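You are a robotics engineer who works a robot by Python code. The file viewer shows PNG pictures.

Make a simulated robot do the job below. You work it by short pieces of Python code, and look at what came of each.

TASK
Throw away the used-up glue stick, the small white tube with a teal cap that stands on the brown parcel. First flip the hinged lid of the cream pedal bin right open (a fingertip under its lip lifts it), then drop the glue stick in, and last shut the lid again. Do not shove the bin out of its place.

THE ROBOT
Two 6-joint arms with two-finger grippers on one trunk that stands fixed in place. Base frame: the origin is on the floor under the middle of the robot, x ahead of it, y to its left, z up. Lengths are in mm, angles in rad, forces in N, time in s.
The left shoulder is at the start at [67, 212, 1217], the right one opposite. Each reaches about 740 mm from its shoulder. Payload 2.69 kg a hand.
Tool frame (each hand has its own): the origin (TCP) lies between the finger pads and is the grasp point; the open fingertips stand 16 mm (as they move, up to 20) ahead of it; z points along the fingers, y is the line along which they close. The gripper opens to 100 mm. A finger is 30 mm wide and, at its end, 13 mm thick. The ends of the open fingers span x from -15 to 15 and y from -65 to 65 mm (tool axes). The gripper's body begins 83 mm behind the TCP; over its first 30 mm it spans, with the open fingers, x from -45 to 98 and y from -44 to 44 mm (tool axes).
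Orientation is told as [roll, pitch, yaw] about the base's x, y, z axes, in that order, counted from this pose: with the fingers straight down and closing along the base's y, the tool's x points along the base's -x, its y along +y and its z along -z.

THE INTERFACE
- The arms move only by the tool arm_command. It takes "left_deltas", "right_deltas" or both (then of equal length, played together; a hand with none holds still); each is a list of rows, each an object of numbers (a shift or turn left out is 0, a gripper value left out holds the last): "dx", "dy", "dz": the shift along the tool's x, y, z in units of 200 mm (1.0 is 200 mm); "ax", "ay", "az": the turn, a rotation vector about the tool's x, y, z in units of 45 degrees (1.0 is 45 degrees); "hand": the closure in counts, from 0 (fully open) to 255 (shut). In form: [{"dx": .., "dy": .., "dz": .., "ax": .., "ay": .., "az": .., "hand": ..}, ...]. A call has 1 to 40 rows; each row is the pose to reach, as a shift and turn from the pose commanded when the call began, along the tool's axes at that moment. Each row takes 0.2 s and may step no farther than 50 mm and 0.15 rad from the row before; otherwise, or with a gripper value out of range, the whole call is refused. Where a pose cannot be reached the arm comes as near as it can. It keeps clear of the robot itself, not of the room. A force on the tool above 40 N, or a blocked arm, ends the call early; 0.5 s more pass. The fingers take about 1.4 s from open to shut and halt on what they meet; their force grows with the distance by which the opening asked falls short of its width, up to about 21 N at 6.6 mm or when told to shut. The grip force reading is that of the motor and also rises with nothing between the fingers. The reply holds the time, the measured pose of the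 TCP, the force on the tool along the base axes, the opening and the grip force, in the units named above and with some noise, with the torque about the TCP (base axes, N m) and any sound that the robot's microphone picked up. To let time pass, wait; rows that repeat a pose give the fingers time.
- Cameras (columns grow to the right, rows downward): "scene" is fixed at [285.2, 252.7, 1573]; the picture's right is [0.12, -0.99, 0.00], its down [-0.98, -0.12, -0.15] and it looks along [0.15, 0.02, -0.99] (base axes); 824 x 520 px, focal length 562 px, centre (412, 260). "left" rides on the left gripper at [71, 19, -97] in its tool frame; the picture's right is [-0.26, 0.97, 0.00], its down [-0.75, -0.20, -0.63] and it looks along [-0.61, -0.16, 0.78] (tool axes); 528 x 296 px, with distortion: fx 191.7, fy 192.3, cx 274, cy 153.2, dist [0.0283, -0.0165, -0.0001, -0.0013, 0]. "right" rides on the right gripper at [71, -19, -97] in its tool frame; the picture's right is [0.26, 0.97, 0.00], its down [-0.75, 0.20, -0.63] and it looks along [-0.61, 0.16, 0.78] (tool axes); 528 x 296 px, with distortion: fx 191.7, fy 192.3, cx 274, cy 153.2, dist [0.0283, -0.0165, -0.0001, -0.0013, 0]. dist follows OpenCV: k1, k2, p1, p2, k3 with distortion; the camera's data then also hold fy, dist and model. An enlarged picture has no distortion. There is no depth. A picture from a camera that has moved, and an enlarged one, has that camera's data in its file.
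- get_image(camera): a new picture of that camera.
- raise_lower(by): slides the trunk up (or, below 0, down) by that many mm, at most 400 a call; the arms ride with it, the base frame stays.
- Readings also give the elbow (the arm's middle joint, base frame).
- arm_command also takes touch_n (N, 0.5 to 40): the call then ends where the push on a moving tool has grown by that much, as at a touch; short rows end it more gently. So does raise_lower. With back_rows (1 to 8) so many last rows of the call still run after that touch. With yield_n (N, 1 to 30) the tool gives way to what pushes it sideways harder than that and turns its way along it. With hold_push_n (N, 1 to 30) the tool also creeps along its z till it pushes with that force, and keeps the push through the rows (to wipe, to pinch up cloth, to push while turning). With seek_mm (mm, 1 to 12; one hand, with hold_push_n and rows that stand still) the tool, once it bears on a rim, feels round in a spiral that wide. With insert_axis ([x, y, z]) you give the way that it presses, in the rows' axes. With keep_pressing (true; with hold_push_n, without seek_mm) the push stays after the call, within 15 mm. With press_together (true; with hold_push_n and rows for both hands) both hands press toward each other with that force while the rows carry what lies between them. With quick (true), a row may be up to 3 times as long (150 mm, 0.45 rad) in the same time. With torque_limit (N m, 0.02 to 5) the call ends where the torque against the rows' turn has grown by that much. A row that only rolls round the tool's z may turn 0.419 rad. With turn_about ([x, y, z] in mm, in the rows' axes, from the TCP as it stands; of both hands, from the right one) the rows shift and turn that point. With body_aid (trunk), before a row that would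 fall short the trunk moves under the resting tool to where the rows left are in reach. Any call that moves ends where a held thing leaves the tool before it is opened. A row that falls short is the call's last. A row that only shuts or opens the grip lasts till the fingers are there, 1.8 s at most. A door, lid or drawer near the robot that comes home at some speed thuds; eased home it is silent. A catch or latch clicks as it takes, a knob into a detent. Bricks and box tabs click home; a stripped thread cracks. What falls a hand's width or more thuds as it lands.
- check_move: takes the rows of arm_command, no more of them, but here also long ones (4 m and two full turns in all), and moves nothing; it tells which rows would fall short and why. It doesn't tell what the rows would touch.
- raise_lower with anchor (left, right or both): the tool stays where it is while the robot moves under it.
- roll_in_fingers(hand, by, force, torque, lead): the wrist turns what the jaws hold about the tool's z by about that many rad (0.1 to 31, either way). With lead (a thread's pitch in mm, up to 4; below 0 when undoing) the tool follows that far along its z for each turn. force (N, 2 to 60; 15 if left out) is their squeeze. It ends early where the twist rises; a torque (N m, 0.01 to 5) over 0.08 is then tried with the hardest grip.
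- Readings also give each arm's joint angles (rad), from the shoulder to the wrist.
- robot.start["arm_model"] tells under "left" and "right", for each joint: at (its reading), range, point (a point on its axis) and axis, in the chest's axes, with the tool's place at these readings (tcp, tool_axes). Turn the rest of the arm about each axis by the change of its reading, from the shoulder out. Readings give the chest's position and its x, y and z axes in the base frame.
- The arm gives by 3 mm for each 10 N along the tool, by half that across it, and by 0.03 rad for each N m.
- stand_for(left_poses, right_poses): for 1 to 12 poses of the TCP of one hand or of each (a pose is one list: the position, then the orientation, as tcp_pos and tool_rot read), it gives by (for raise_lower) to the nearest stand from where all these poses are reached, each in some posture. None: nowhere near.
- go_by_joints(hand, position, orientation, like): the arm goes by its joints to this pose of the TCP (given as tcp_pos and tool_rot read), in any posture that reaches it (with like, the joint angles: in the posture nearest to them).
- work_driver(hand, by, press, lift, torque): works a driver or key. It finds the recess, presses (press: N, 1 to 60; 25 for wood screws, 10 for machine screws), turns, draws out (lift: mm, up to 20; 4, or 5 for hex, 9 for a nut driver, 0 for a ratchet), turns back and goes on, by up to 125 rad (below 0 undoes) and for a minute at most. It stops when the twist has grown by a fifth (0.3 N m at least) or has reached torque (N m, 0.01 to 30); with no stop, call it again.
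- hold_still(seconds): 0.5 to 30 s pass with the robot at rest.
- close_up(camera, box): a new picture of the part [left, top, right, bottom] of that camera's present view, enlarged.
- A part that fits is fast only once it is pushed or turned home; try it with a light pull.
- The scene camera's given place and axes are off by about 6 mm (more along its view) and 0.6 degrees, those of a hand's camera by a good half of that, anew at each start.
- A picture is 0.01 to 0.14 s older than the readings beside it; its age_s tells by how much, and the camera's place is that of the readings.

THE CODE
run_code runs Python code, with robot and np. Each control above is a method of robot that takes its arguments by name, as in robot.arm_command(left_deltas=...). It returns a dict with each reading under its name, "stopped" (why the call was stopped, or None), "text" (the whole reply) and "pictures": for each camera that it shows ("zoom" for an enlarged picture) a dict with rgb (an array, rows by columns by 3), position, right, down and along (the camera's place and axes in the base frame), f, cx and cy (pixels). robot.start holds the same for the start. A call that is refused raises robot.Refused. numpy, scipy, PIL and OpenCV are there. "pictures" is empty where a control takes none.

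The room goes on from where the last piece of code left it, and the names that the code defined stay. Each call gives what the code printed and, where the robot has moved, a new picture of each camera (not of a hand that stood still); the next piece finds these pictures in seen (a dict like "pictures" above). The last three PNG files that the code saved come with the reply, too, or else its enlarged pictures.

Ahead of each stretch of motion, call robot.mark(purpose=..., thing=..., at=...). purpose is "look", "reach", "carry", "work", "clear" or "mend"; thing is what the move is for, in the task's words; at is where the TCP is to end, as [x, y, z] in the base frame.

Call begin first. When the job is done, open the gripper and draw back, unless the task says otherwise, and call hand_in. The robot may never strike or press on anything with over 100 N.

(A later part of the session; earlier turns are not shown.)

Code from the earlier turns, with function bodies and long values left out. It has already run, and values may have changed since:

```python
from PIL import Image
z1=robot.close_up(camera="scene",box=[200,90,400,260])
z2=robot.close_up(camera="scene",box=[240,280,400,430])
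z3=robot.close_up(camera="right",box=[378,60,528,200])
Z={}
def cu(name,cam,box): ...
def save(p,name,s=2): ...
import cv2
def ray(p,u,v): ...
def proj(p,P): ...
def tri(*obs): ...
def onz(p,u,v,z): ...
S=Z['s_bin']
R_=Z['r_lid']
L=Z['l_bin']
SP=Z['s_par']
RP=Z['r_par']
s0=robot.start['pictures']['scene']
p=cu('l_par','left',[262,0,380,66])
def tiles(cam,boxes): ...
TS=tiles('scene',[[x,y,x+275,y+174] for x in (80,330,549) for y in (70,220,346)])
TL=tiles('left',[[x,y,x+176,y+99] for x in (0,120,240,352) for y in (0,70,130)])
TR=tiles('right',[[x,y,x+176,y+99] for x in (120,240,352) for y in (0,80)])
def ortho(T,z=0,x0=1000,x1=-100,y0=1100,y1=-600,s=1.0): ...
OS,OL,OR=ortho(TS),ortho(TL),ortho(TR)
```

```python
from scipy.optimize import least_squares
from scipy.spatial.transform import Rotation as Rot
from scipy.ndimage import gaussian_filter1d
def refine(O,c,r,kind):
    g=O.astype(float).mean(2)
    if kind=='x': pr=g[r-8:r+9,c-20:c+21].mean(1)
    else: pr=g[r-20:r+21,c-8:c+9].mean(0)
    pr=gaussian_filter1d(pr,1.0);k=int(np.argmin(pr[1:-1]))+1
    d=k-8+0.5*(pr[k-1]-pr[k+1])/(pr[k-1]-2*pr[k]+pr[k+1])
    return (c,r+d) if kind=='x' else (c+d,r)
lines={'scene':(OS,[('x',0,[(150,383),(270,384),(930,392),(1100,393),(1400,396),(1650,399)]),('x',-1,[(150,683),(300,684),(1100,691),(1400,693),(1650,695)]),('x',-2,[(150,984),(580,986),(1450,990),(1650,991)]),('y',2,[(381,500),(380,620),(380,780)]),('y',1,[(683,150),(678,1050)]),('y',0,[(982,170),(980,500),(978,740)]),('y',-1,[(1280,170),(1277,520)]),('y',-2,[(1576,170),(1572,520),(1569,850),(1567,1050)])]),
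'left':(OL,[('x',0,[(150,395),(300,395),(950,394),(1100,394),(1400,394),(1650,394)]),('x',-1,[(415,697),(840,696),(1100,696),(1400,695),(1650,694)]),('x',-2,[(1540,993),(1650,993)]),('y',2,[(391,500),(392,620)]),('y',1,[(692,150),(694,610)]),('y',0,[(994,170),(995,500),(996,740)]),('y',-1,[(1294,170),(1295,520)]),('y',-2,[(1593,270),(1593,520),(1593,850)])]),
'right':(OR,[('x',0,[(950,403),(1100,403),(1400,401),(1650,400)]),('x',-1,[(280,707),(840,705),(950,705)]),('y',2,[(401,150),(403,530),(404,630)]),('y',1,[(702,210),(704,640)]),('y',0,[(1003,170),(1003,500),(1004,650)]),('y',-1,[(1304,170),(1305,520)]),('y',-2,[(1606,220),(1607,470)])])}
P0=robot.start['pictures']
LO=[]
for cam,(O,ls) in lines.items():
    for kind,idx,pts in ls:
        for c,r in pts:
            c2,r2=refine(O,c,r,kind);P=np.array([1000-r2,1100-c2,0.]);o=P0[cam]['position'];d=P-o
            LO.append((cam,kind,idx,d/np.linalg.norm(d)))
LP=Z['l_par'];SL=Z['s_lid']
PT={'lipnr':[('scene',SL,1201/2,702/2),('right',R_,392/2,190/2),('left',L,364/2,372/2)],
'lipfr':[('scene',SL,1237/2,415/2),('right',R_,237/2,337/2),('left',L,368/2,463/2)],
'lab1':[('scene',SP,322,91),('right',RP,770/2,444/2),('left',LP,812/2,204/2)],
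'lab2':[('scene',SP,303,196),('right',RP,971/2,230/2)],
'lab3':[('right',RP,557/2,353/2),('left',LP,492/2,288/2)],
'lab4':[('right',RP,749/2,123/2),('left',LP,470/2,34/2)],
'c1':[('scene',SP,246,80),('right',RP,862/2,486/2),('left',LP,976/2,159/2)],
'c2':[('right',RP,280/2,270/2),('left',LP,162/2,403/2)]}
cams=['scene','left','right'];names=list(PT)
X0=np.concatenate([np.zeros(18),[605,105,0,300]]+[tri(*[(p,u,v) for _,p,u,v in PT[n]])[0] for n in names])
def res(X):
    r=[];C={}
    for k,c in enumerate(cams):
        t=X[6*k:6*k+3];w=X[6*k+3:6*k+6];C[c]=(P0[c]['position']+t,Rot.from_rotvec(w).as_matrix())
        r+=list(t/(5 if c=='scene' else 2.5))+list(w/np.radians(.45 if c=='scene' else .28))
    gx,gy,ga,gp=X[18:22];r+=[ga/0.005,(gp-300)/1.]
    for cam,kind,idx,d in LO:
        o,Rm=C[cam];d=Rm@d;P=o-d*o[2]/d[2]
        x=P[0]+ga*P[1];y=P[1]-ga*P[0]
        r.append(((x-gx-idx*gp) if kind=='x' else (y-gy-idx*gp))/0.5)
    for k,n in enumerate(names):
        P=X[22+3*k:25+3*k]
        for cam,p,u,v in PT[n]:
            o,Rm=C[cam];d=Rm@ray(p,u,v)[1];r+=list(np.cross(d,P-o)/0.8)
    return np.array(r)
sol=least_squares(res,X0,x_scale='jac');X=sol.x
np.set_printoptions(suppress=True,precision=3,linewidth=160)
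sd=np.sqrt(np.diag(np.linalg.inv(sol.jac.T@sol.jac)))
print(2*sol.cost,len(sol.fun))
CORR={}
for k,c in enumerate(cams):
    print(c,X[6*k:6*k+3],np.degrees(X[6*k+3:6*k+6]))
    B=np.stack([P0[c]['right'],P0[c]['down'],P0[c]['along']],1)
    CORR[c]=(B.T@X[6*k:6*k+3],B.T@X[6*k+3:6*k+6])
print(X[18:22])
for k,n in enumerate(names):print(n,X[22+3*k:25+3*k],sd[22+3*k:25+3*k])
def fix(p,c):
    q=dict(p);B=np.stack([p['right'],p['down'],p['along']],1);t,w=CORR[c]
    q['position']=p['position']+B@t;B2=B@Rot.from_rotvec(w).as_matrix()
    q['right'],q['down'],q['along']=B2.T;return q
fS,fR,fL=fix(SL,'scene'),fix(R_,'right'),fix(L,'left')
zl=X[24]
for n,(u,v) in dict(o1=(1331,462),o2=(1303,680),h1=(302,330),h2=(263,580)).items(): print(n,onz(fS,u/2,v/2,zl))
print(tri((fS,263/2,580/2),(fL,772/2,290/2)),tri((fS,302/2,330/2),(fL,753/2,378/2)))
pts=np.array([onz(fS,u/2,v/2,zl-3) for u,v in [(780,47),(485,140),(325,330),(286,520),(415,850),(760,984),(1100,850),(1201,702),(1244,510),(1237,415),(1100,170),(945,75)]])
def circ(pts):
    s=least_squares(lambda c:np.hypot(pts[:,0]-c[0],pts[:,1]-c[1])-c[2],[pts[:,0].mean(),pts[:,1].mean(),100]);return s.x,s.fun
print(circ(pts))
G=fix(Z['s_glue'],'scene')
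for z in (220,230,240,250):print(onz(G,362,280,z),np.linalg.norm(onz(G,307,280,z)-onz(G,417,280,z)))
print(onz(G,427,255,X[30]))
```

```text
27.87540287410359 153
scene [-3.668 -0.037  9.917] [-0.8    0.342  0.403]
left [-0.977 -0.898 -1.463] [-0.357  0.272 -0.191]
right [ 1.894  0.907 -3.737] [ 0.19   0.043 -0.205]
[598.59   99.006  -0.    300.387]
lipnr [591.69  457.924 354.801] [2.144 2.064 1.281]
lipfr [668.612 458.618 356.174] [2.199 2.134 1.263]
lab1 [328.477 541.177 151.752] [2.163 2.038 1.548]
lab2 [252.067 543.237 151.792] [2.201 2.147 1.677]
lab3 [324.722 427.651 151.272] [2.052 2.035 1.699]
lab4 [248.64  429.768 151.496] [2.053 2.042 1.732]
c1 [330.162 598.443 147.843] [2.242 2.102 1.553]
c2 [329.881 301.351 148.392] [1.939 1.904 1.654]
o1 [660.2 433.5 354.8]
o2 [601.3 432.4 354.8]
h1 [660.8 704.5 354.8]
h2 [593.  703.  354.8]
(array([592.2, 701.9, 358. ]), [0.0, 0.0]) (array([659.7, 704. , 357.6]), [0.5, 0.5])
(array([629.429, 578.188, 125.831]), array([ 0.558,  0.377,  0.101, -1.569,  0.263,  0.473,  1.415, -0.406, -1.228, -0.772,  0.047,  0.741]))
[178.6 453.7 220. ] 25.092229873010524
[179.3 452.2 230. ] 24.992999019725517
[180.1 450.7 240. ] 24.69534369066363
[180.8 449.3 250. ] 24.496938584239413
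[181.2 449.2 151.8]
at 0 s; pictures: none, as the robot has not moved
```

```python
AM=robot.start['arm_model']['left']
Q0=np.array(AM['at']);RG=np.array(AM['range']);JP=np.array(AM['point']);JA=np.array(AM['axis']);TCP0=np.array(AM['tcp']);RT0=np.array(AM['tool_axes']).T
IDX=[0,1,3,4,5,6]
def rv(w):
    return cv2.Rodrigues(np.asarray(w,float))[0]
def fk(q,h,full=False):
    Rm=np.eye(3);t=np.array([0,0,h],float);pts=[]
    for i in range(7):
        pts.append(Rm@JP[i]+t)
        if i==2: continue
        Ri=rv(JA[i]/np.linalg.norm(JA[i])*(q[i]-Q0[i]));ti=JP[i]-Ri@JP[i]
        t=Rm@ti+t;Rm=Rm@Ri
    if full:return Rm@TCP0+t,Rm@RT0,np.array(pts)
    return Rm@TCP0+t,Rm@RT0
def ik(P,Rm,h,q0):
    def f(x):
        q=np.zeros(7);q[IDX]=x;p,r=fk(q,h)
        return np.concatenate([p-P,200*Rot.from_matrix(r@Rm.T).as_rotvec()])
    x0=np.clip(np.array(q0)[IDX],RG[IDX,0]+1e-4,RG[IDX,1]-1e-4)
    s=least_squares(f,x0,bounds=(RG[IDX,0],RG[IDX,1]),max_nfev=60)
    q=np.zeros(7);q[IDX]=s.x;return q,float(np.linalg.norm(s.fun))
RD=np.diag([-1.,1,-1])
def Rof(rpy):return Rot.from_euler('xyz',rpy).as_matrix()@RD
def rpy(Rm):return Rot.from_matrix(Rm@RD.T).as_euler('xyz')
def ori(yaw,down,roll):
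    # yaw of pointing direction, degrees below the horizontal, roll about tool z (0: camera under/behind the hand)
    return rv([0,0,np.radians(yaw)])@rv([0,-np.radians(90-down),0])@RD@rv([0,0,np.radians(roll)])
for h in (520,600,700):
  print('h',h)
  for name,P,o in [('lip',(625,430,335),(45,0,0)),('lip',(625,430,335),(60,10,0)),('lip',(625,430,335),(25,10,0)),('lip r90',(625,430,335),(40,10,90)),('lip r-90',(625,430,335),(40,10,-90)),
     ('top90',(600,700,600),(40,0,0)),('side105',(520,735,480),(30,0,0)),('side105',(520,735,480),(15,0,0)),('lip105',(600,770,600),(42,0,0)),('glue',(181,449,220),(45,90,0)),('glue',(181,449,220),(45,60,0)),('drop',(610,565,380),(35,45,0)),('drop',(610,565,380),(35,55,0))]:
    q,e=ik(np.array(P,float),ori(*o),h,[0.8,0.6,0,1,0,-0.5,0]);print(name,o,q.round(2),round(e,1),fk(q,h,True)[2][[1,3,5]].round().tolist())
```

```text
h 520
lip (45, 0, 0) [ 0.52  0.29  0.    1.09 -1.24 -0.8   1.52] 0.0 [[79.0, 211.0, 522.0], [246.0, 279.0, 296.0], [480.0, 285.0, 335.0]]
lip (60, 10, 0) [ 0.71  0.23  0.    0.94 -1.1  -1.13  1.42] 0.0 [[82.0, 211.0, 524.0], [290.0, 251.0, 328.0], [524.0, 255.0, 371.0]]
lip (25, 10, 0) [ 0.41  0.4   0.    1.44 -0.47 -0.67  0.85] 0.0 [[78.0, 212.0, 522.0], [217.0, 313.0, 290.0], [442.0, 345.0, 371.0]]
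lip r90 (40, 10, 90) [ 0.51  0.3   0.    1.28 -0.82 -0.85 -0.46] 0.0 [[79.0, 211.0, 522.0], [244.0, 283.0, 296.0], [470.0, 300.0, 371.0]]
lip r-90 (40, 10, -90) [ 0.51  0.3   0.    1.28 -0.82 -0.85  2.69] 0.0 [[79.0, 211.0, 522.0], [244.0, 283.0, 296.0], [470.0, 300.0, 371.0]]
top90 (40, 0, 0) [ 0.98  1.04  0.    0.77  0.09 -0.5   0.54] 0.0 [[86.0, 210.0, 528.0], [278.0, 422.0, 494.0], [443.0, 568.0, 600.0]]
side105 (30, 0, 0) [ 0.33  1.2   0.    0.98  0.3  -0.11  0.8 ] 0.0 [[76.0, 212.0, 521.0], [160.0, 474.0, 434.0], [342.0, 633.0, 480.0]]
side105 (15, 0, 0) [ 0.54  1.38  0.    0.66  2.29 -0.52 -1.17] 0.0 [[80.0, 211.0, 523.0], [173.0, 484.0, 499.0], [322.0, 682.0, 480.0]]
lip105 (42, 0, 0) [ 1.28  1.07  0.    0.25  0.37 -0.22  0.06] 28.9 [[88.0, 208.0, 533.0], [294.0, 409.0, 560.0], [427.0, 614.0, 594.0]]
glue (45, 90, 0) [-0.94  1.77  0.    2.39  0.98 -0.89  1.65] 36.2 [[54.0, 210.0, 528.0], [46.0, 495.0, 574.0], [208.0, 427.0, 398.0]]
glue (45, 60, 0) [-1.15  1.22  0.    2.51 -0.01 -1.03  1.75] 4.8 [[53.0, 209.0, 531.0], [-95.0, 456.0, 507.0], [108.0, 381.0, 395.0]]
drop (35, 45, 0) [ 0.83  0.81  0.    1.1   0.33 -1.32  0.46] 0.0 [[84.0, 210.0, 526.0], [288.0, 388.0, 424.0], [491.0, 482.0, 525.0]]
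drop (35, 55, 0) [ 1.03  0.8   0.    0.79  0.36 -1.38  0.33] 0.0 [[86.0, 209.0, 529.0], [317.0, 373.0, 469.0], [514.0, 498.0, 548.0]]
h 600
lip (45, 0, 0) [ 0.52  0.28  0.    0.75 -1.6  -0.75  2.  ] 0.0 [[79.0, 211.0, 602.0], [247.0, 277.0, 376.0], [480.0, 285.0, 335.0]]
lip (60, 10, 0) [ 0.71  0.21  0.    0.59 -1.29 -1.02  1.79] 0.0 [[82.0, 211.0, 604.0], [289.0, 245.0, 406.0], [524.0, 255.0, 371.0]]
lip (25, 10, 0) [ 0.37  0.37  0.    1.1  -0.95 -0.39  1.36] 0.0 [[77.0, 212.0, 601.0], [207.0, 307.0, 361.0], [442.0, 345.0, 371.0]]
lip r90 (40, 10, 90) [ 0.47  0.28  0.    0.98 -1.15 -0.67 -0.04] 0.0 [[79.0, 212.0, 602.0], [234.0, 279.0, 368.0], [470.0, 300.0, 371.0]]
lip r-90 (40, 10, -90) [ 0.44  0.46  0.    1.39  2.52  0.86 -0.52] 0.0 [[78.0, 212.0, 602.0], [225.0, 328.0, 381.0], [470.0, 300.0, 371.0]]
top90 (40, 0, 0) [ 0.79  0.98  0.    0.74 -0.17 -0.33  0.87] 0.0 [[83.0, 211.0, 605.0], [263.0, 423.0, 527.0], [443.0, 568.0, 600.0]]
side105 (30, 0, 0) [0.37 1.05 0.   0.77 0.31 0.09 0.65] 4.2 [[77.0, 212.0, 601.0], [179.0, 454.0, 481.0], [342.0, 638.0, 481.0]]
side105 (15, 0, 0) [ 0.63  1.25  0.    0.33  2.5  -0.66 -1.58] 7.1 [[81.0, 211.0, 604.0], [202.0, 470.0, 560.0], [321.0, 673.0, 483.0]]
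lip105 (42, 0, 0) [ 1.16  1.03  0.    0.2   0.66 -0.09 -0.17] 25.2 [[87.0, 209.0, 611.0], [294.0, 411.0, 611.0], [427.0, 620.0, 599.0]]
glue (45, 90, 0) [-0.75  1.2   0.    2.26  0.91 -1.19  1.24] 0.0 [[57.0, 211.0, 605.0], [-44.0, 471.0, 529.0], [181.0, 449.0, 425.0]]
glue (45, 60, 0) [-0.84  0.59  0.    2.32  0.03 -1.12  1.08] 0.0 [[56.0, 210.0, 606.0], [-131.0, 349.0, 435.0], [109.0, 377.0, 398.0]]
drop (35, 45, 0) [ 0.72  0.72  0.    1.    0.27 -1.11  0.49] 0.0 [[82.0, 211.0, 605.0], [277.0, 377.0, 469.0], [491.0, 482.0, 525.0]]
drop (35, 55, 0) [ 0.92  0.74  0.    0.72  0.35 -1.2   0.35] 0.0 [[85.0, 210.0, 607.0], [309.0, 366.0, 512.0], [514.0, 498.0, 548.0]]
h 700
lip (45, 0, 0) [ 0.71  0.29  0.    0.03 -2.09 -0.84  2.71] 17.1 [[82.0, 211.0, 704.0], [291.0, 269.0, 513.0], [466.0, 287.0, 353.0]]
lip (60, 10, 0) [ 0.8   0.22  0.    0.03 -1.61 -0.88  2.36] 22.6 [[84.0, 210.0, 706.0], [308.0, 241.0, 526.0], [501.0, 261.0, 390.0]]
lip (25, 10, 0) [ 0.47  0.44  0.    0.53 -2.27 -0.34  2.79] 0.0 [[79.0, 212.0, 702.0], [233.0, 320.0, 483.0], [442.0, 345.0, 371.0]]
lip r90 (40, 10, 90) [ 0.61  0.31  0.    0.29 -1.9  -0.62  0.9 ] 0.0 [[81.0, 211.0, 703.0], [269.0, 279.0, 495.0], [470.0, 300.0, 371.0]]
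lip r-90 (40, 10, -90) [0.92 0.24 0.   0.03 1.32 0.68 0.79] 7.1 [[85.0, 210.0, 707.0], [331.0, 239.0, 558.0], [476.0, 299.0, 363.0]]
top90 (40, 0, 0) [ 0.7   1.04  0.    0.44 -2.21 -0.04  3.  ] 4.7 [[82.0, 211.0, 704.0], [241.0, 438.0, 623.0], [443.0, 563.0, 602.0]]
side105 (30, 0, 0) [0.53 0.86 0.   0.32 0.28 0.41 0.52] 11.3 [[79.0, 211.0, 703.0], [226.0, 416.0, 561.0], [341.0, 620.0, 487.0]]
side105 (15, 0, 0) [ 0.52  1.13  0.    0.29  2.71 -0.61 -1.82] 33.4 [[79.0, 211.0, 702.0], [200.0, 460.0, 618.0], [316.0, 645.0, 503.0]]
lip105 (42, 0, 0) [ 0.99  1.02  0.    0.26  1.58  0.   -0.98] 30.9 [[86.0, 210.0, 708.0], [282.0, 419.0, 672.0], [426.0, 611.0, 603.0]]
glue (45, 90, 0) [-0.52  0.69  0.    1.9   0.65 -1.34  0.84] 0.0 [[61.0, 211.0, 702.0], [-47.0, 389.0, 501.0], [181.0, 449.0, 425.0]]
glue (45, 60, 0) [-0.69  0.35  0.    1.9  -0.08 -0.85  0.92] 0.0 [[58.0, 211.0, 704.0], [-105.0, 294.0, 480.0], [109.0, 377.0, 398.0]]
drop (35, 45, 0) [ 0.74  0.61  0.    0.61  0.19 -0.73  0.47] 0.0 [[83.0, 211.0, 705.0], [288.0, 349.0, 555.0], [491.0, 482.0, 525.0]]
drop (35, 55, 0) [ 0.96  0.63  0.    0.28  0.32 -0.76  0.29] 7.4 [[85.0, 210.0, 708.0], [324.0, 339.0, 608.0], [506.0, 493.0, 548.0]]
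at 0 s; pictures: none, as the robot has not moved
```

```python
p=cu('l_rf','left',[0,250,82,296]);save(p,'a',2)
p=cu('l_f','left',[130,125,250,215]);save(p,'b',2)
p=cu('r_lip','right',[432,130,478,172]);save(p,'c',3)
```

```text
l_rf {'f': 1026.9, 'cx': 1542.4, 'cy': -509.3} (296, 528, 3)
l_f {'f': 634.6, 'cx': 538.6, 'cy': 92.7} (296, 528, 3)
r_lip {'f': 1368.5, 'cx': -1018.8, 'cy': 163.3} (296, 528, 3)
at 0 s; pictures: a.png, b.png, c.png
```

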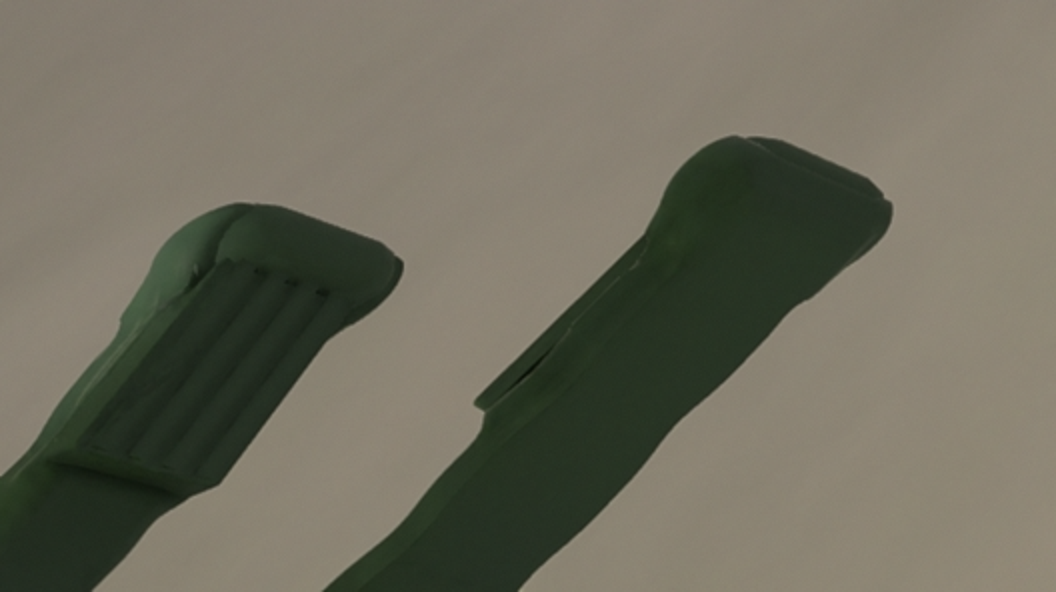

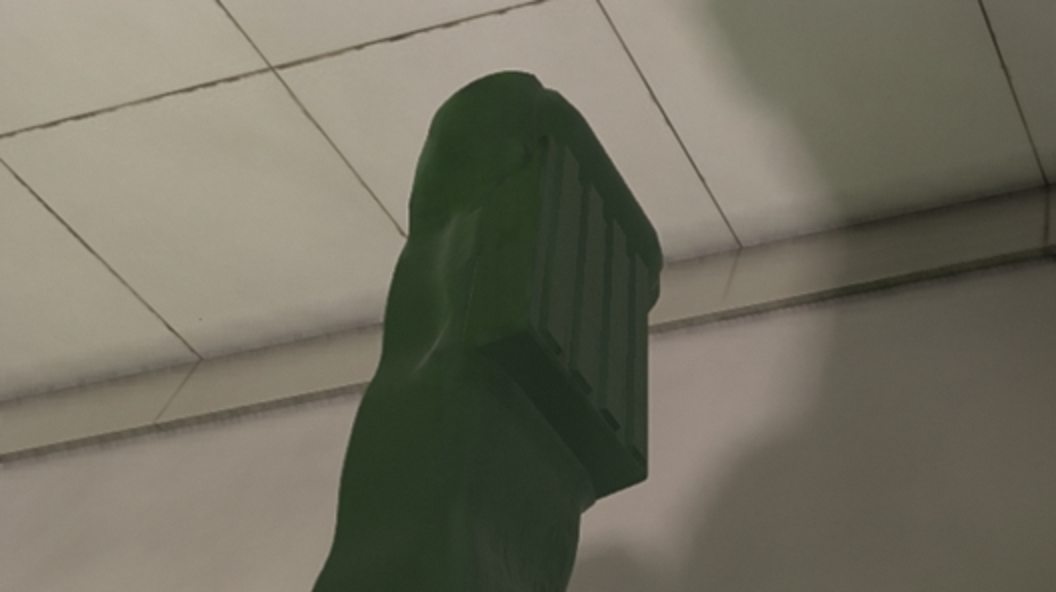

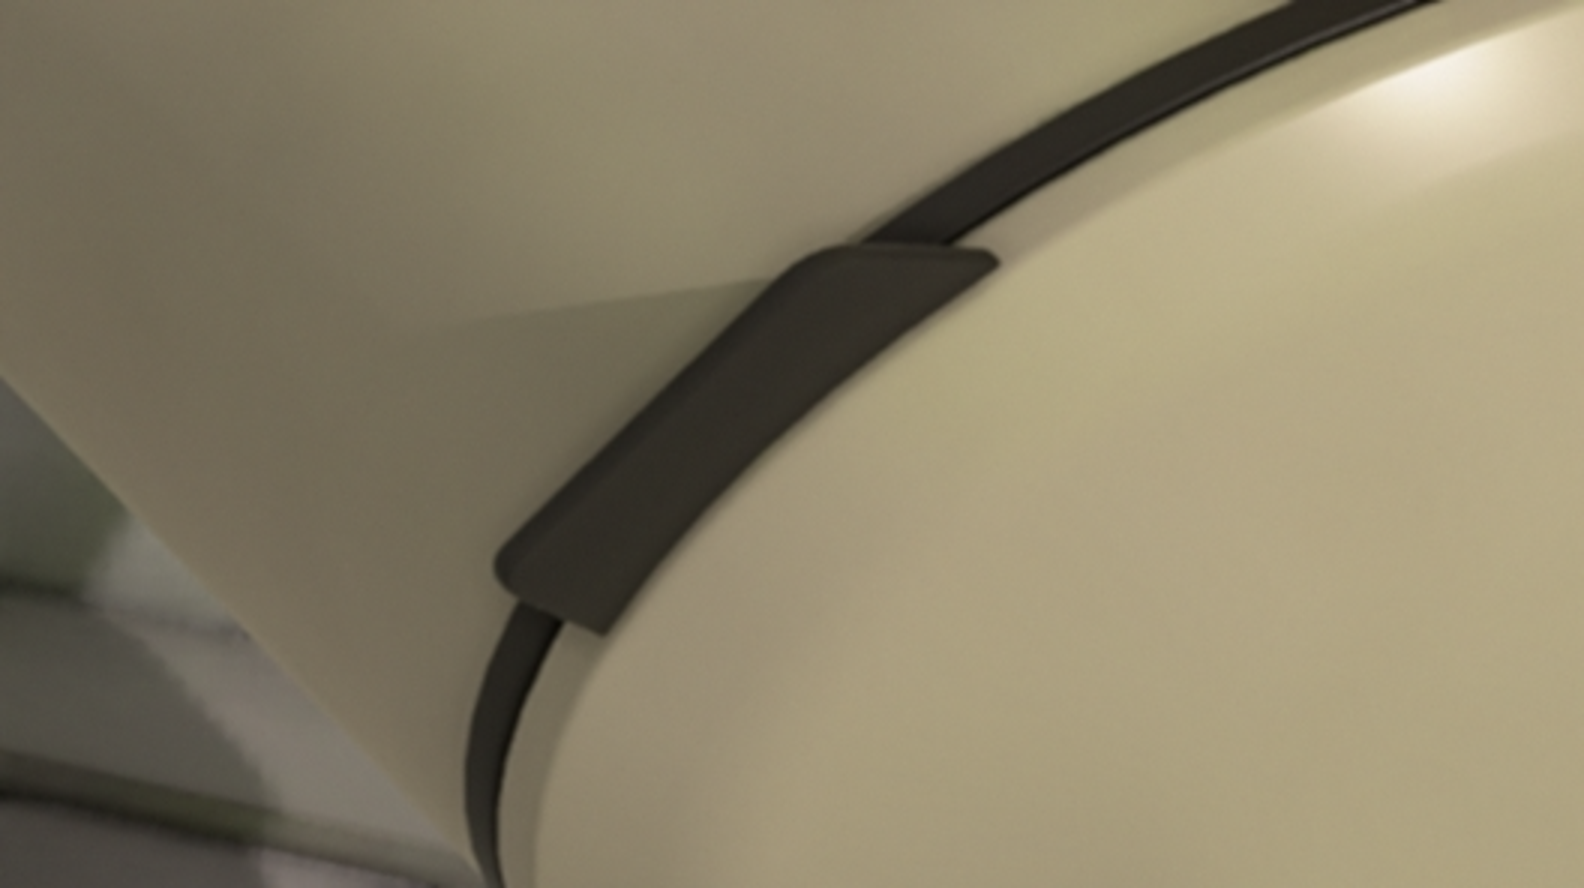

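```python
HY,HZ=701.,349.
def lidpt(th,x,u,n):
    t=np.radians(th);return np.array([x,HY-u*np.cos(t)+n*np.sin(t),HZ+u*np.sin(t)+n*np.cos(t)])
CT=np.array([8.5,-56.5,9.5])
def openpose(th,u=258,n=-3.5):
    x=np.interp(th,[0,50,100],[625,622,610])
    Rm=ori(np.interp(th,[0,100],[48,46]),np.interp(th,[0,100],[8,-2]),90)
    return lidpt(th,x,u,n)-Rm@CT,Rm
for h in (580,610,640):
    q=np.array([0.5,0.3,0,1,-1.1,-0.7,0]);print(h)
    for th in (-4,0,15,30,45,60,75,85,90,95,98,101,104):
        P,Rm=openpose(th);q,e=ik(P,Rm,h,q);print(th,P.round(),q.round(2),round(e,1))
```

```text
580
-4 [630. 437. 385.] [ 0.58  0.28  0.    1.07 -1.04 -0.9  -0.21] 0.0
0 [630. 436. 403.] [ 0.6   0.29  0.    1.13 -0.99 -0.93 -0.29] 0.0
15 [628. 443. 470.] [ 0.65  0.34  0.    1.29 -0.85 -1.03 -0.5 ] 0.0
30 [626. 467. 532.] [ 0.73  0.45  0.    1.36 -0.7  -1.1  -0.63] 0.0
45 [624. 506. 586.] [ 0.8   0.59  0.    1.35 -0.54 -1.1  -0.7 ] 0.0
60 [621. 558. 627.] [ 0.86  0.74  0.    1.26 -0.4  -1.02 -0.74] 0.0
75 [616. 618. 654.] [ 0.92  0.87  0.    1.07 -0.29 -0.84 -0.76] 0.0
85 [613. 662. 662.] [ 0.98  0.93  0.    0.85 -0.25 -0.65 -0.78] 0.0
90 [611. 684. 663.] [ 1.04  0.95  0.    0.7  -0.26 -0.53 -0.79] 0.0
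95 [610. 706. 663.] [ 1.14  0.97  0.    0.45 -0.32 -0.35 -0.77] 0.0
98 [609. 719. 661.] [ 1.27  0.99  0.    0.11 -0.77 -0.11 -0.38] 2.6
101 [608. 733. 659.] [ 1.25  1.    0.    0.16 -0.52 -0.13 -0.62] 10.9
104 [608. 746. 656.] [ 1.24  1.01  0.    0.18 -0.33 -0.14 -0.81] 19.6
610
-4 [630. 437. 385.] [ 0.57  0.27  0.    0.97 -1.14 -0.84 -0.07] 0.0
0 [630. 436. 403.] [ 0.57  0.28  0.    1.03 -1.08 -0.88 -0.16] 0.0
15 [628. 443. 470.] [ 0.62  0.32  0.    1.22 -0.92 -0.97 -0.4 ] 0.0
30 [626. 467. 532.] [ 0.68  0.42  0.    1.32 -0.75 -1.04 -0.56] 0.0
45 [624. 506. 586.] [ 0.74  0.56  0.    1.33 -0.59 -1.05 -0.64] 0.0
60 [621. 558. 627.] [ 0.79  0.72  0.    1.26 -0.45 -0.98 -0.67] 0.0
75 [616. 618. 654.] [ 0.84  0.85  0.    1.08 -0.34 -0.8  -0.68] 0.0
85 [613. 662. 662.] [ 0.9   0.92  0.    0.87 -0.31 -0.62 -0.68] 0.0
90 [611. 684. 663.] [ 0.96  0.94  0.    0.72 -0.33 -0.5  -0.67] 0.0
95 [610. 706. 663.] [ 1.05  0.95  0.    0.48 -0.42 -0.32 -0.61] 0.0
98 [609. 719. 661.] [ 1.17  1.14  0.    0.17 -2.42  0.09  1.35] 0.7
101 [608. 733. 659.] [ 1.16  1.15  0.    0.18 -2.44  0.09  1.38] 9.9
104 [608. 746. 656.] [ 1.15  1.16  0.    0.18 -2.5   0.1   1.45] 19.5
640
-4 [630. 437. 385.] [ 0.57  0.27  0.    0.84 -1.26 -0.8   0.1 ] 0.0
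0 [630. 436. 403.] [ 0.57  0.27  0.    0.92 -1.19 -0.83 -0.01] 0.0
15 [628. 443. 470.] [ 0.58  0.31  0.    1.14 -1.   -0.91 -0.28] 0.0
30 [626. 467. 532.] [ 0.63  0.4   0.    1.27 -0.82 -0.98 -0.47] 0.0
45 [624. 506. 586.] [ 0.69  0.54  0.    1.3  -0.65 -0.99 -0.56] 0.0
60 [621. 558. 627.] [ 0.73  0.69  0.    1.24 -0.5  -0.93 -0.6 ] 0.0
75 [616. 618. 654.] [ 0.78  0.83  0.    1.07 -0.4  -0.76 -0.6 ] 0.0
85 [613. 662. 662.] [ 0.84  0.9   0.    0.86 -0.39 -0.57 -0.58] 0.0
90 [611. 684. 663.] [ 0.89  0.92  0.    0.7  -0.43 -0.45 -0.54] 0.0
95 [610. 706. 663.] [ 0.98  0.94  0.    0.45 -0.61 -0.26 -0.38] 0.0
98 [609. 719. 661.] [ 1.09  1.13  0.    0.24 -2.61  0.09  1.59] 0.0
101 [608. 733. 659.] [ 1.09  1.14  0.    0.24 -2.71  0.09  1.7 ] 9.2
104 [608. 746. 656.] [ 1.09  1.15  0.    0.23 -2.84  0.09  1.83] 18.6
at 0 s; pictures: none, as the robot has not moved
```

```python
from scipy.spatial.transform import Slerp
CMD=[np.array([272.6,300.1,800.4]),RD.copy()]
LAST=robot.start
def rows_of(poses,hands=None):
    rows=[]
    for k,(P,Rm) in enumerate(poses):
        d=CMD[1].T@(P-CMD[0])/200;a=Rot.from_matrix(CMD[1].T@Rm).as_rotvec()/(np.pi/4)
        r=dict(zip(('dx','dy','dz','ax','ay','az'),map(float,list(d)+list(a))))
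        if hands is not None and hands[k] is not None:r['hand']=float(hands[k])
        rows.append(r)
    return rows
def steps(poses):
    ps=[tuple(CMD)]+list(poses)
    return max(np.linalg.norm(a[0]-b[0]) for a,b in zip(ps,ps[1:])),max(Rot.from_matrix(a[1].T@b[1]).magnitude() for a,b in zip(ps,ps[1:]))
def ease(n,a=0.25):
    t=np.linspace(0,1,2001);v=np.minimum(1,np.minimum(t,1-t)/a);s=np.cumsum(v);s/=s[-1]
    return np.interp(np.arange(1,n+1)/n,t,s)
def line(A,B,n,a=0.25):
    sl=Slerp([0,1],Rot.from_matrix([A[1],B[1]]))
    return [(A[0]+(B[0]-A[0])*s,sl(min(s,1)).as_matrix()) for s in ease(n,a)]
def show(r):
    for k in ('stopped','time','left_tcp_pos','left_tool_rot','left_wrist_force','left_width','left_grip_force','left_joint angles','left_elbow','right_tcp_pos','chest position'):print(k,r.get(k))
    for k in r:
        if k not in robot.start: print(k,r[k])
def go(poses,hands=None,**kw):
    global LAST
    r=robot.arm_command(left_deltas=rows_of(poses,hands),**kw);LAST=r
    CMD[0],CMD[1]=poses[-1][0].copy(),poses[-1][1].copy()
    show(r);print('err',np.array(r['left_tcp_pos'])-CMD[0],Rot.from_matrix(Rof(r['left_tool_rot'])@CMD[1].T).as_rotvec())
    return r
def sim(poses,h=None,q=None,every=1):
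    h=LAST['chest position'][2] if h is None else h;q=np.array(LAST['left_joint angles']) if q is None else q
    for k,(P,Rm) in enumerate(poses):
        q,e=ik(P,Rm,h,q)
        if k%every==0 or k==len(poses)-1:print(k,P.round(),q.round(2),round(e,1),fk(q,h,True)[2][[3,5]].round().tolist())
    return q
H=600.;DZ=1217.4-H
P,Rm=openpose(-4);PRE=(P-60*Rm[:,2],Rm)
path=line(CMD,(PRE[0]+[0,0,DZ],Rm),20,0.2)
print(steps(path));sim(path)
print(robot.check_move(left_deltas=rows_of(path))['text'])
```

```text
(np.float64(24.514190658673506), 0.09862028368935705)
0 [275. 301. 802.] [-0.16  0.11  0.    2.17  0.11 -2.01  0.01] 0.0 [[49.0, 243.0, 931.0], [274.0, 299.0, 1007.0]]
1 [283. 303. 807.] [-0.14  0.09  0.    2.16  0.05 -2.01 -0.02] 0.4 [[56.0, 238.0, 930.0], [279.0, 294.0, 1012.0]]
2 [295. 307. 815.] [-0.1   0.06  0.    2.15 -0.03 -2.01 -0.08] 0.5 [[67.0, 231.0, 929.0], [287.0, 287.0, 1019.0]]
3 [312. 312. 827.] [-0.05  0.03  0.    2.12 -0.15 -2.   -0.15] 0.0 [[83.0, 222.0, 929.0], [298.0, 277.0, 1028.0]]
4 [332. 318. 840.] [ 0.01  0.    0.    2.09 -0.27 -1.97 -0.23] 0.0 [[99.0, 213.0, 930.0], [310.0, 267.0, 1037.0]]
5 [352. 323. 853.] [ 0.06 -0.02  0.    2.05 -0.37 -1.92 -0.3 ] 0.0 [[114.0, 206.0, 932.0], [321.0, 257.0, 1045.0]]
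6 [372. 329. 866.] [ 0.1  -0.04  0.    2.01 -0.47 -1.87 -0.35] 0.0 [[126.0, 200.0, 934.0], [332.0, 248.0, 1050.0]]
7 [392. 335. 879.] [ 0.14 -0.05  0.    1.96 -0.55 -1.8  -0.4 ] 0.0 [[138.0, 197.0, 937.0], [343.0, 241.0, 1054.0]]
8 [412. 341. 892.] [ 0.18 -0.05  0.    1.91 -0.62 -1.73 -0.43] 0.0 [[148.0, 194.0, 939.0], [353.0, 234.0, 1057.0]]
9 [432. 347. 906.] [ 0.21 -0.05  0.    1.86 -0.68 -1.66 -0.46] 0.0 [[157.0, 194.0, 942.0], [364.0, 229.0, 1059.0]]
10 [452. 352. 919.] [ 0.24 -0.04  0.    1.81 -0.74 -1.58 -0.47] 0.0 [[166.0, 195.0, 945.0], [374.0, 225.0, 1059.0]]
11 [471. 358. 932.] [ 0.27 -0.03  0.    1.75 -0.79 -1.5  -0.48] 0.0 [[174.0, 198.0, 947.0], [385.0, 222.0, 1058.0]]
12 [491. 364. 945.] [ 0.3  -0.01  0.    1.69 -0.84 -1.41 -0.48] 0.0 [[182.0, 202.0, 950.0], [395.0, 221.0, 1056.0]]
13 [511. 370. 958.] [ 0.33  0.01  0.    1.63 -0.89 -1.33 -0.46] 0.0 [[190.0, 208.0, 953.0], [406.0, 222.0, 1054.0]]
14 [531. 376. 971.] [ 0.35  0.04  0.    1.56 -0.93 -1.24 -0.44] 0.0 [[199.0, 215.0, 957.0], [418.0, 224.0, 1051.0]]
15 [551. 381. 984.] [ 0.38  0.07  0.    1.48 -0.99 -1.15 -0.41] 0.0 [[207.0, 223.0, 961.0], [429.0, 229.0, 1047.0]]
16 [568. 386. 996.] [ 0.41  0.1   0.    1.41 -1.04 -1.08 -0.37] 0.0 [[215.0, 231.0, 966.0], [440.0, 234.0, 1044.0]]
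17 [ 581.  390. 1004.] [ 0.43  0.13  0.    1.35 -1.08 -1.02 -0.33] 0.0 [[221.0, 238.0, 970.0], [448.0, 238.0, 1041.0]]
18 [ 588.  392. 1009.] [ 0.44  0.14  0.    1.32 -1.11 -0.99 -0.31] 0.0 [[225.0, 241.0, 972.0], [453.0, 241.0, 1040.0]]
19 [ 591.  393. 1011.] [ 0.45  0.15  0.    1.31 -1.12 -0.98 -0.3 ] 0.0 [[226.0, 243.0, 973.0], [455.0, 242.0, 1039.0]]
every row is in reach
at 0 s; pictures: scene
```

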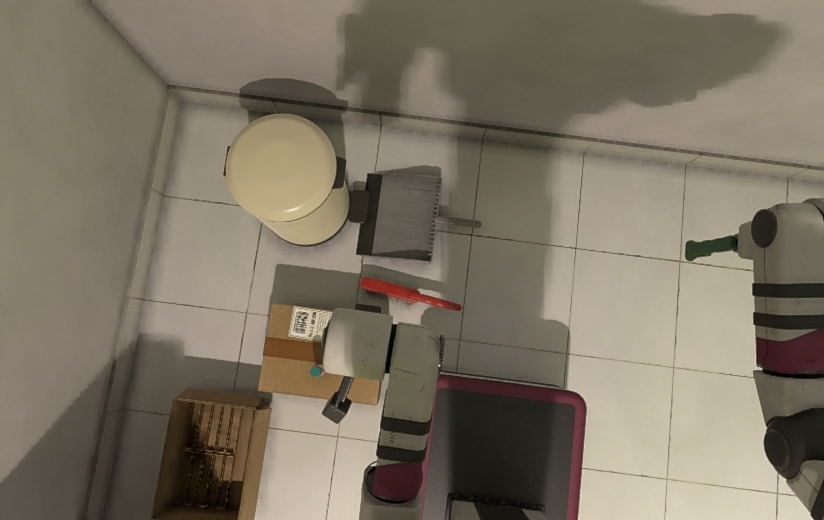

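```python
Rm=ori(48,8,90)
path=line(CMD,(np.array([560,362,808.]),Rm),18,0.2)
print(steps(path));sim(path)
print(robot.check_move(left_deltas=rows_of(path))['text'])
```

```text
(np.float64(20.42282243745291), 0.10957809298817425)
0 [275. 301. 800.] [-0.16  0.1   0.    2.16  0.1  -2.    0.  ] 0.0 [[49.0, 242.0, 931.0], [274.0, 298.0, 1005.0]]
1 [284. 302. 801.] [-0.14  0.07  0.    2.13  0.02 -1.98 -0.04] 0.0 [[55.0, 233.0, 930.0], [279.0, 292.0, 1005.0]]
2 [298. 305. 801.] [-0.11  0.03  0.    2.09 -0.09 -1.93 -0.12] 0.0 [[65.0, 220.0, 929.0], [288.0, 282.0, 1004.0]]
3 [317. 310. 802.] [-0.07 -0.02  0.    2.02 -0.23 -1.85 -0.19] 0.0 [[76.0, 206.0, 929.0], [298.0, 268.0, 1001.0]]
4 [337. 314. 802.] [-0.04 -0.07  0.    1.95 -0.36 -1.74 -0.25] 0.0 [[85.0, 194.0, 930.0], [309.0, 255.0, 996.0]]
5 [357. 318. 803.] [-0.02 -0.1   0.    1.87 -0.47 -1.63 -0.28] 0.0 [[93.0, 184.0, 931.0], [319.0, 242.0, 989.0]]
6 [376. 322. 803.] [ 0.01 -0.12  0.    1.78 -0.58 -1.52 -0.28] 0.0 [[100.0, 178.0, 932.0], [329.0, 231.0, 980.0]]
7 [396. 327. 804.] [ 0.03 -0.13  0.    1.69 -0.68 -1.41 -0.27] 0.0 [[106.0, 175.0, 933.0], [339.0, 221.0, 970.0]]
8 [416. 331. 804.] [ 0.06 -0.13  0.    1.58 -0.78 -1.29 -0.23] 0.0 [[113.0, 175.0, 934.0], [348.0, 213.0, 957.0]]
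9 [436. 335. 805.] [ 0.08 -0.12  0.    1.47 -0.88 -1.19 -0.17] 0.0 [[121.0, 177.0, 935.0], [358.0, 207.0, 944.0]]
10 [456. 340. 805.] [ 0.12 -0.1   0.    1.35 -0.99 -1.1  -0.08] 0.0 [[130.0, 182.0, 936.0], [367.0, 202.0, 928.0]]
11 [476. 344. 806.] [ 0.15 -0.07  0.    1.22 -1.12 -1.01  0.03] 0.0 [[141.0, 189.0, 938.0], [377.0, 199.0, 912.0]]
12 [496. 348. 806.] [ 0.2  -0.04  0.    1.07 -1.26 -0.95  0.17] 0.0 [[154.0, 198.0, 941.0], [388.0, 199.0, 895.0]]
13 [516. 353. 807.] [ 0.26  0.    0.    0.91 -1.43 -0.91  0.34] 0.0 [[171.0, 208.0, 946.0], [398.0, 200.0, 877.0]]
14 [535. 357. 807.] [ 0.33  0.04  0.    0.72 -1.6  -0.89  0.52] 0.0 [[192.0, 218.0, 954.0], [409.0, 204.0, 860.0]]
15 [549. 360. 808.] [ 0.4   0.08  0.    0.56 -1.73 -0.9   0.68] 0.0 [[211.0, 224.0, 963.0], [417.0, 207.0, 847.0]]
16 [557. 361. 808.] [ 0.45  0.09  0.    0.43 -1.82 -0.92  0.79] 0.0 [[226.0, 227.0, 972.0], [422.0, 210.0, 839.0]]
17 [560. 362. 808.] [ 0.48  0.1   0.    0.38 -1.85 -0.93  0.83] 0.0 [[232.0, 228.0, 976.0], [424.0, 211.0, 837.0]]
every row is in reach
at 0 s; pictures: scene
```

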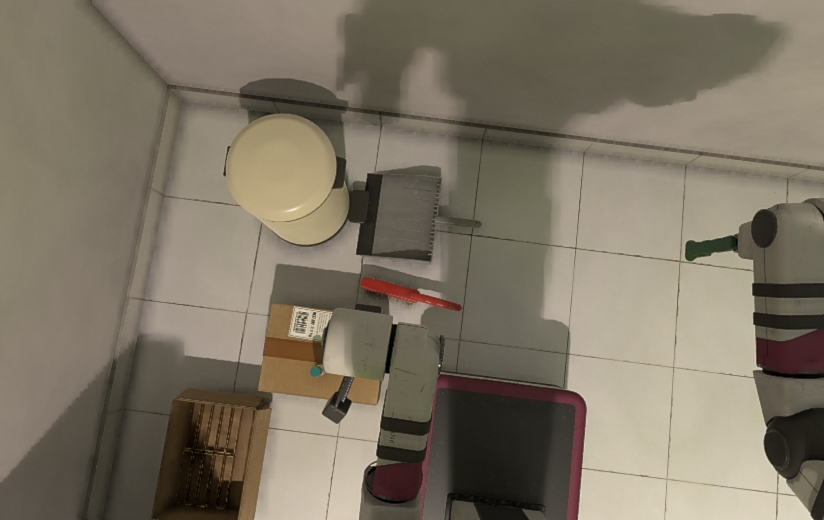

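```python
robot.mark(purpose="reach",thing="lip of the pedal bin's lid",at=[555,360,412])
path=line(CMD,(np.array([555,360,812.]),Rm),18,0.2)
r=go(path)
if not r['stopped']:
    r=robot.raise_lower(by=-205,anchor="left");LAST=r;show(r)
```

```text
stopped None
time 3.9
left_tcp_pos [554.4, 360.3, 811.6]
left_tool_rot [1.43, -0.002, -0.73]
left_wrist_force [0.2, -0.5, -0.2]
left_width 100.0
left_grip_force 0.0
left_joint angles [0.424, 0.091, 0.0, 0.492, -1.817, -0.922, 0.745]
left_elbow [221.7, 225.6, 965.9]
right_tcp_pos [466.0, -212.4, 764.1]
chest position [0.3, 0.1, 1217.7]
left joints allow a turn about the tool's z of [3.665, -2.269]
err [-0.6  0.3 -0.4] [-0.002 -0.001  0.003]
stopped None
time 7.4
left_tcp_pos [554.9, 360.5, 812.1]
left_tool_rot [1.428, 0.002, -0.731]
left_wrist_force [0.3, 0.3, -0.1]
left_width 100.0
left_grip_force 0.0
left_joint angles [0.36, 0.03, 0.0, 1.506, -1.173, -1.028, -0.424]
left_elbow [199.5, 214.7, 753.3]
right_tcp_pos [466.6, -211.1, 560.2]
chest position [0.0, 0.2, 1011.1]
at 7 s; pictures: scene, right, left
```

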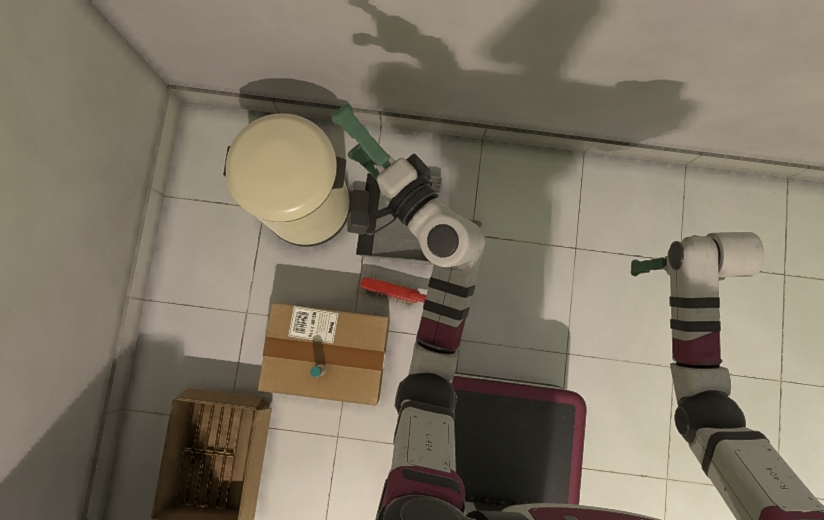

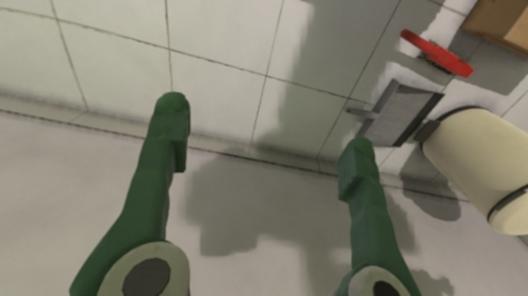

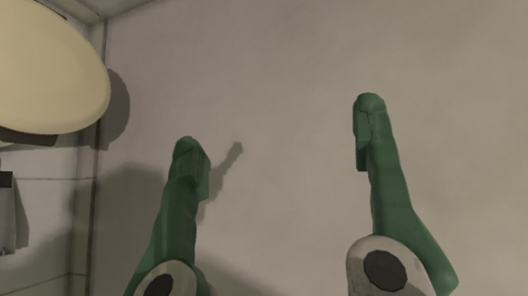

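```python
p=cu('s_glue2','scene',[290,345,350,395]);save(p,'a',1)
p=cu('l_lip1','left',[0,100,110,162]);save(p,'b',2)
SEEN1=dict(seen)
r=robot.raise_lower(by=-400);LAST=r;show(r)
p=cu('l_lip2','left',[130,60,330,200]);save(p,'c',3)
```

```text
s_glue2 {'f': 5842.1, 'cx': 1368.8, 'cy': -884.0} (520, 824, 3)
l_lip1 {'f': 877.8, 'cx': 1267.5, 'cy': 250.5} (296, 528, 3)
stopped None
time 12.7
left_tcp_pos [554.9, 360.7, 413.0]
left_tool_rot [1.43, 0.003, -0.733]
left_wrist_force [-0.1, -0.3, 0.3]
left_width 100.0
left_grip_force 0.1
left_joint angles [0.36, 0.03, 0.0, 1.508, -1.171, -1.028, -0.428]
left_elbow [200.4, 213.7, 350.7]
right_tcp_pos [466.1, -212.5, 161.6]
chest position [0.2, -1.6, 612.3]
l_lip2 {'f': 409.0, 'cx': 355.8, 'cy': 196.9} (296, 528, 3)
at 13 s; pictures: scene, right, left, a.png, b.png, c.png
```

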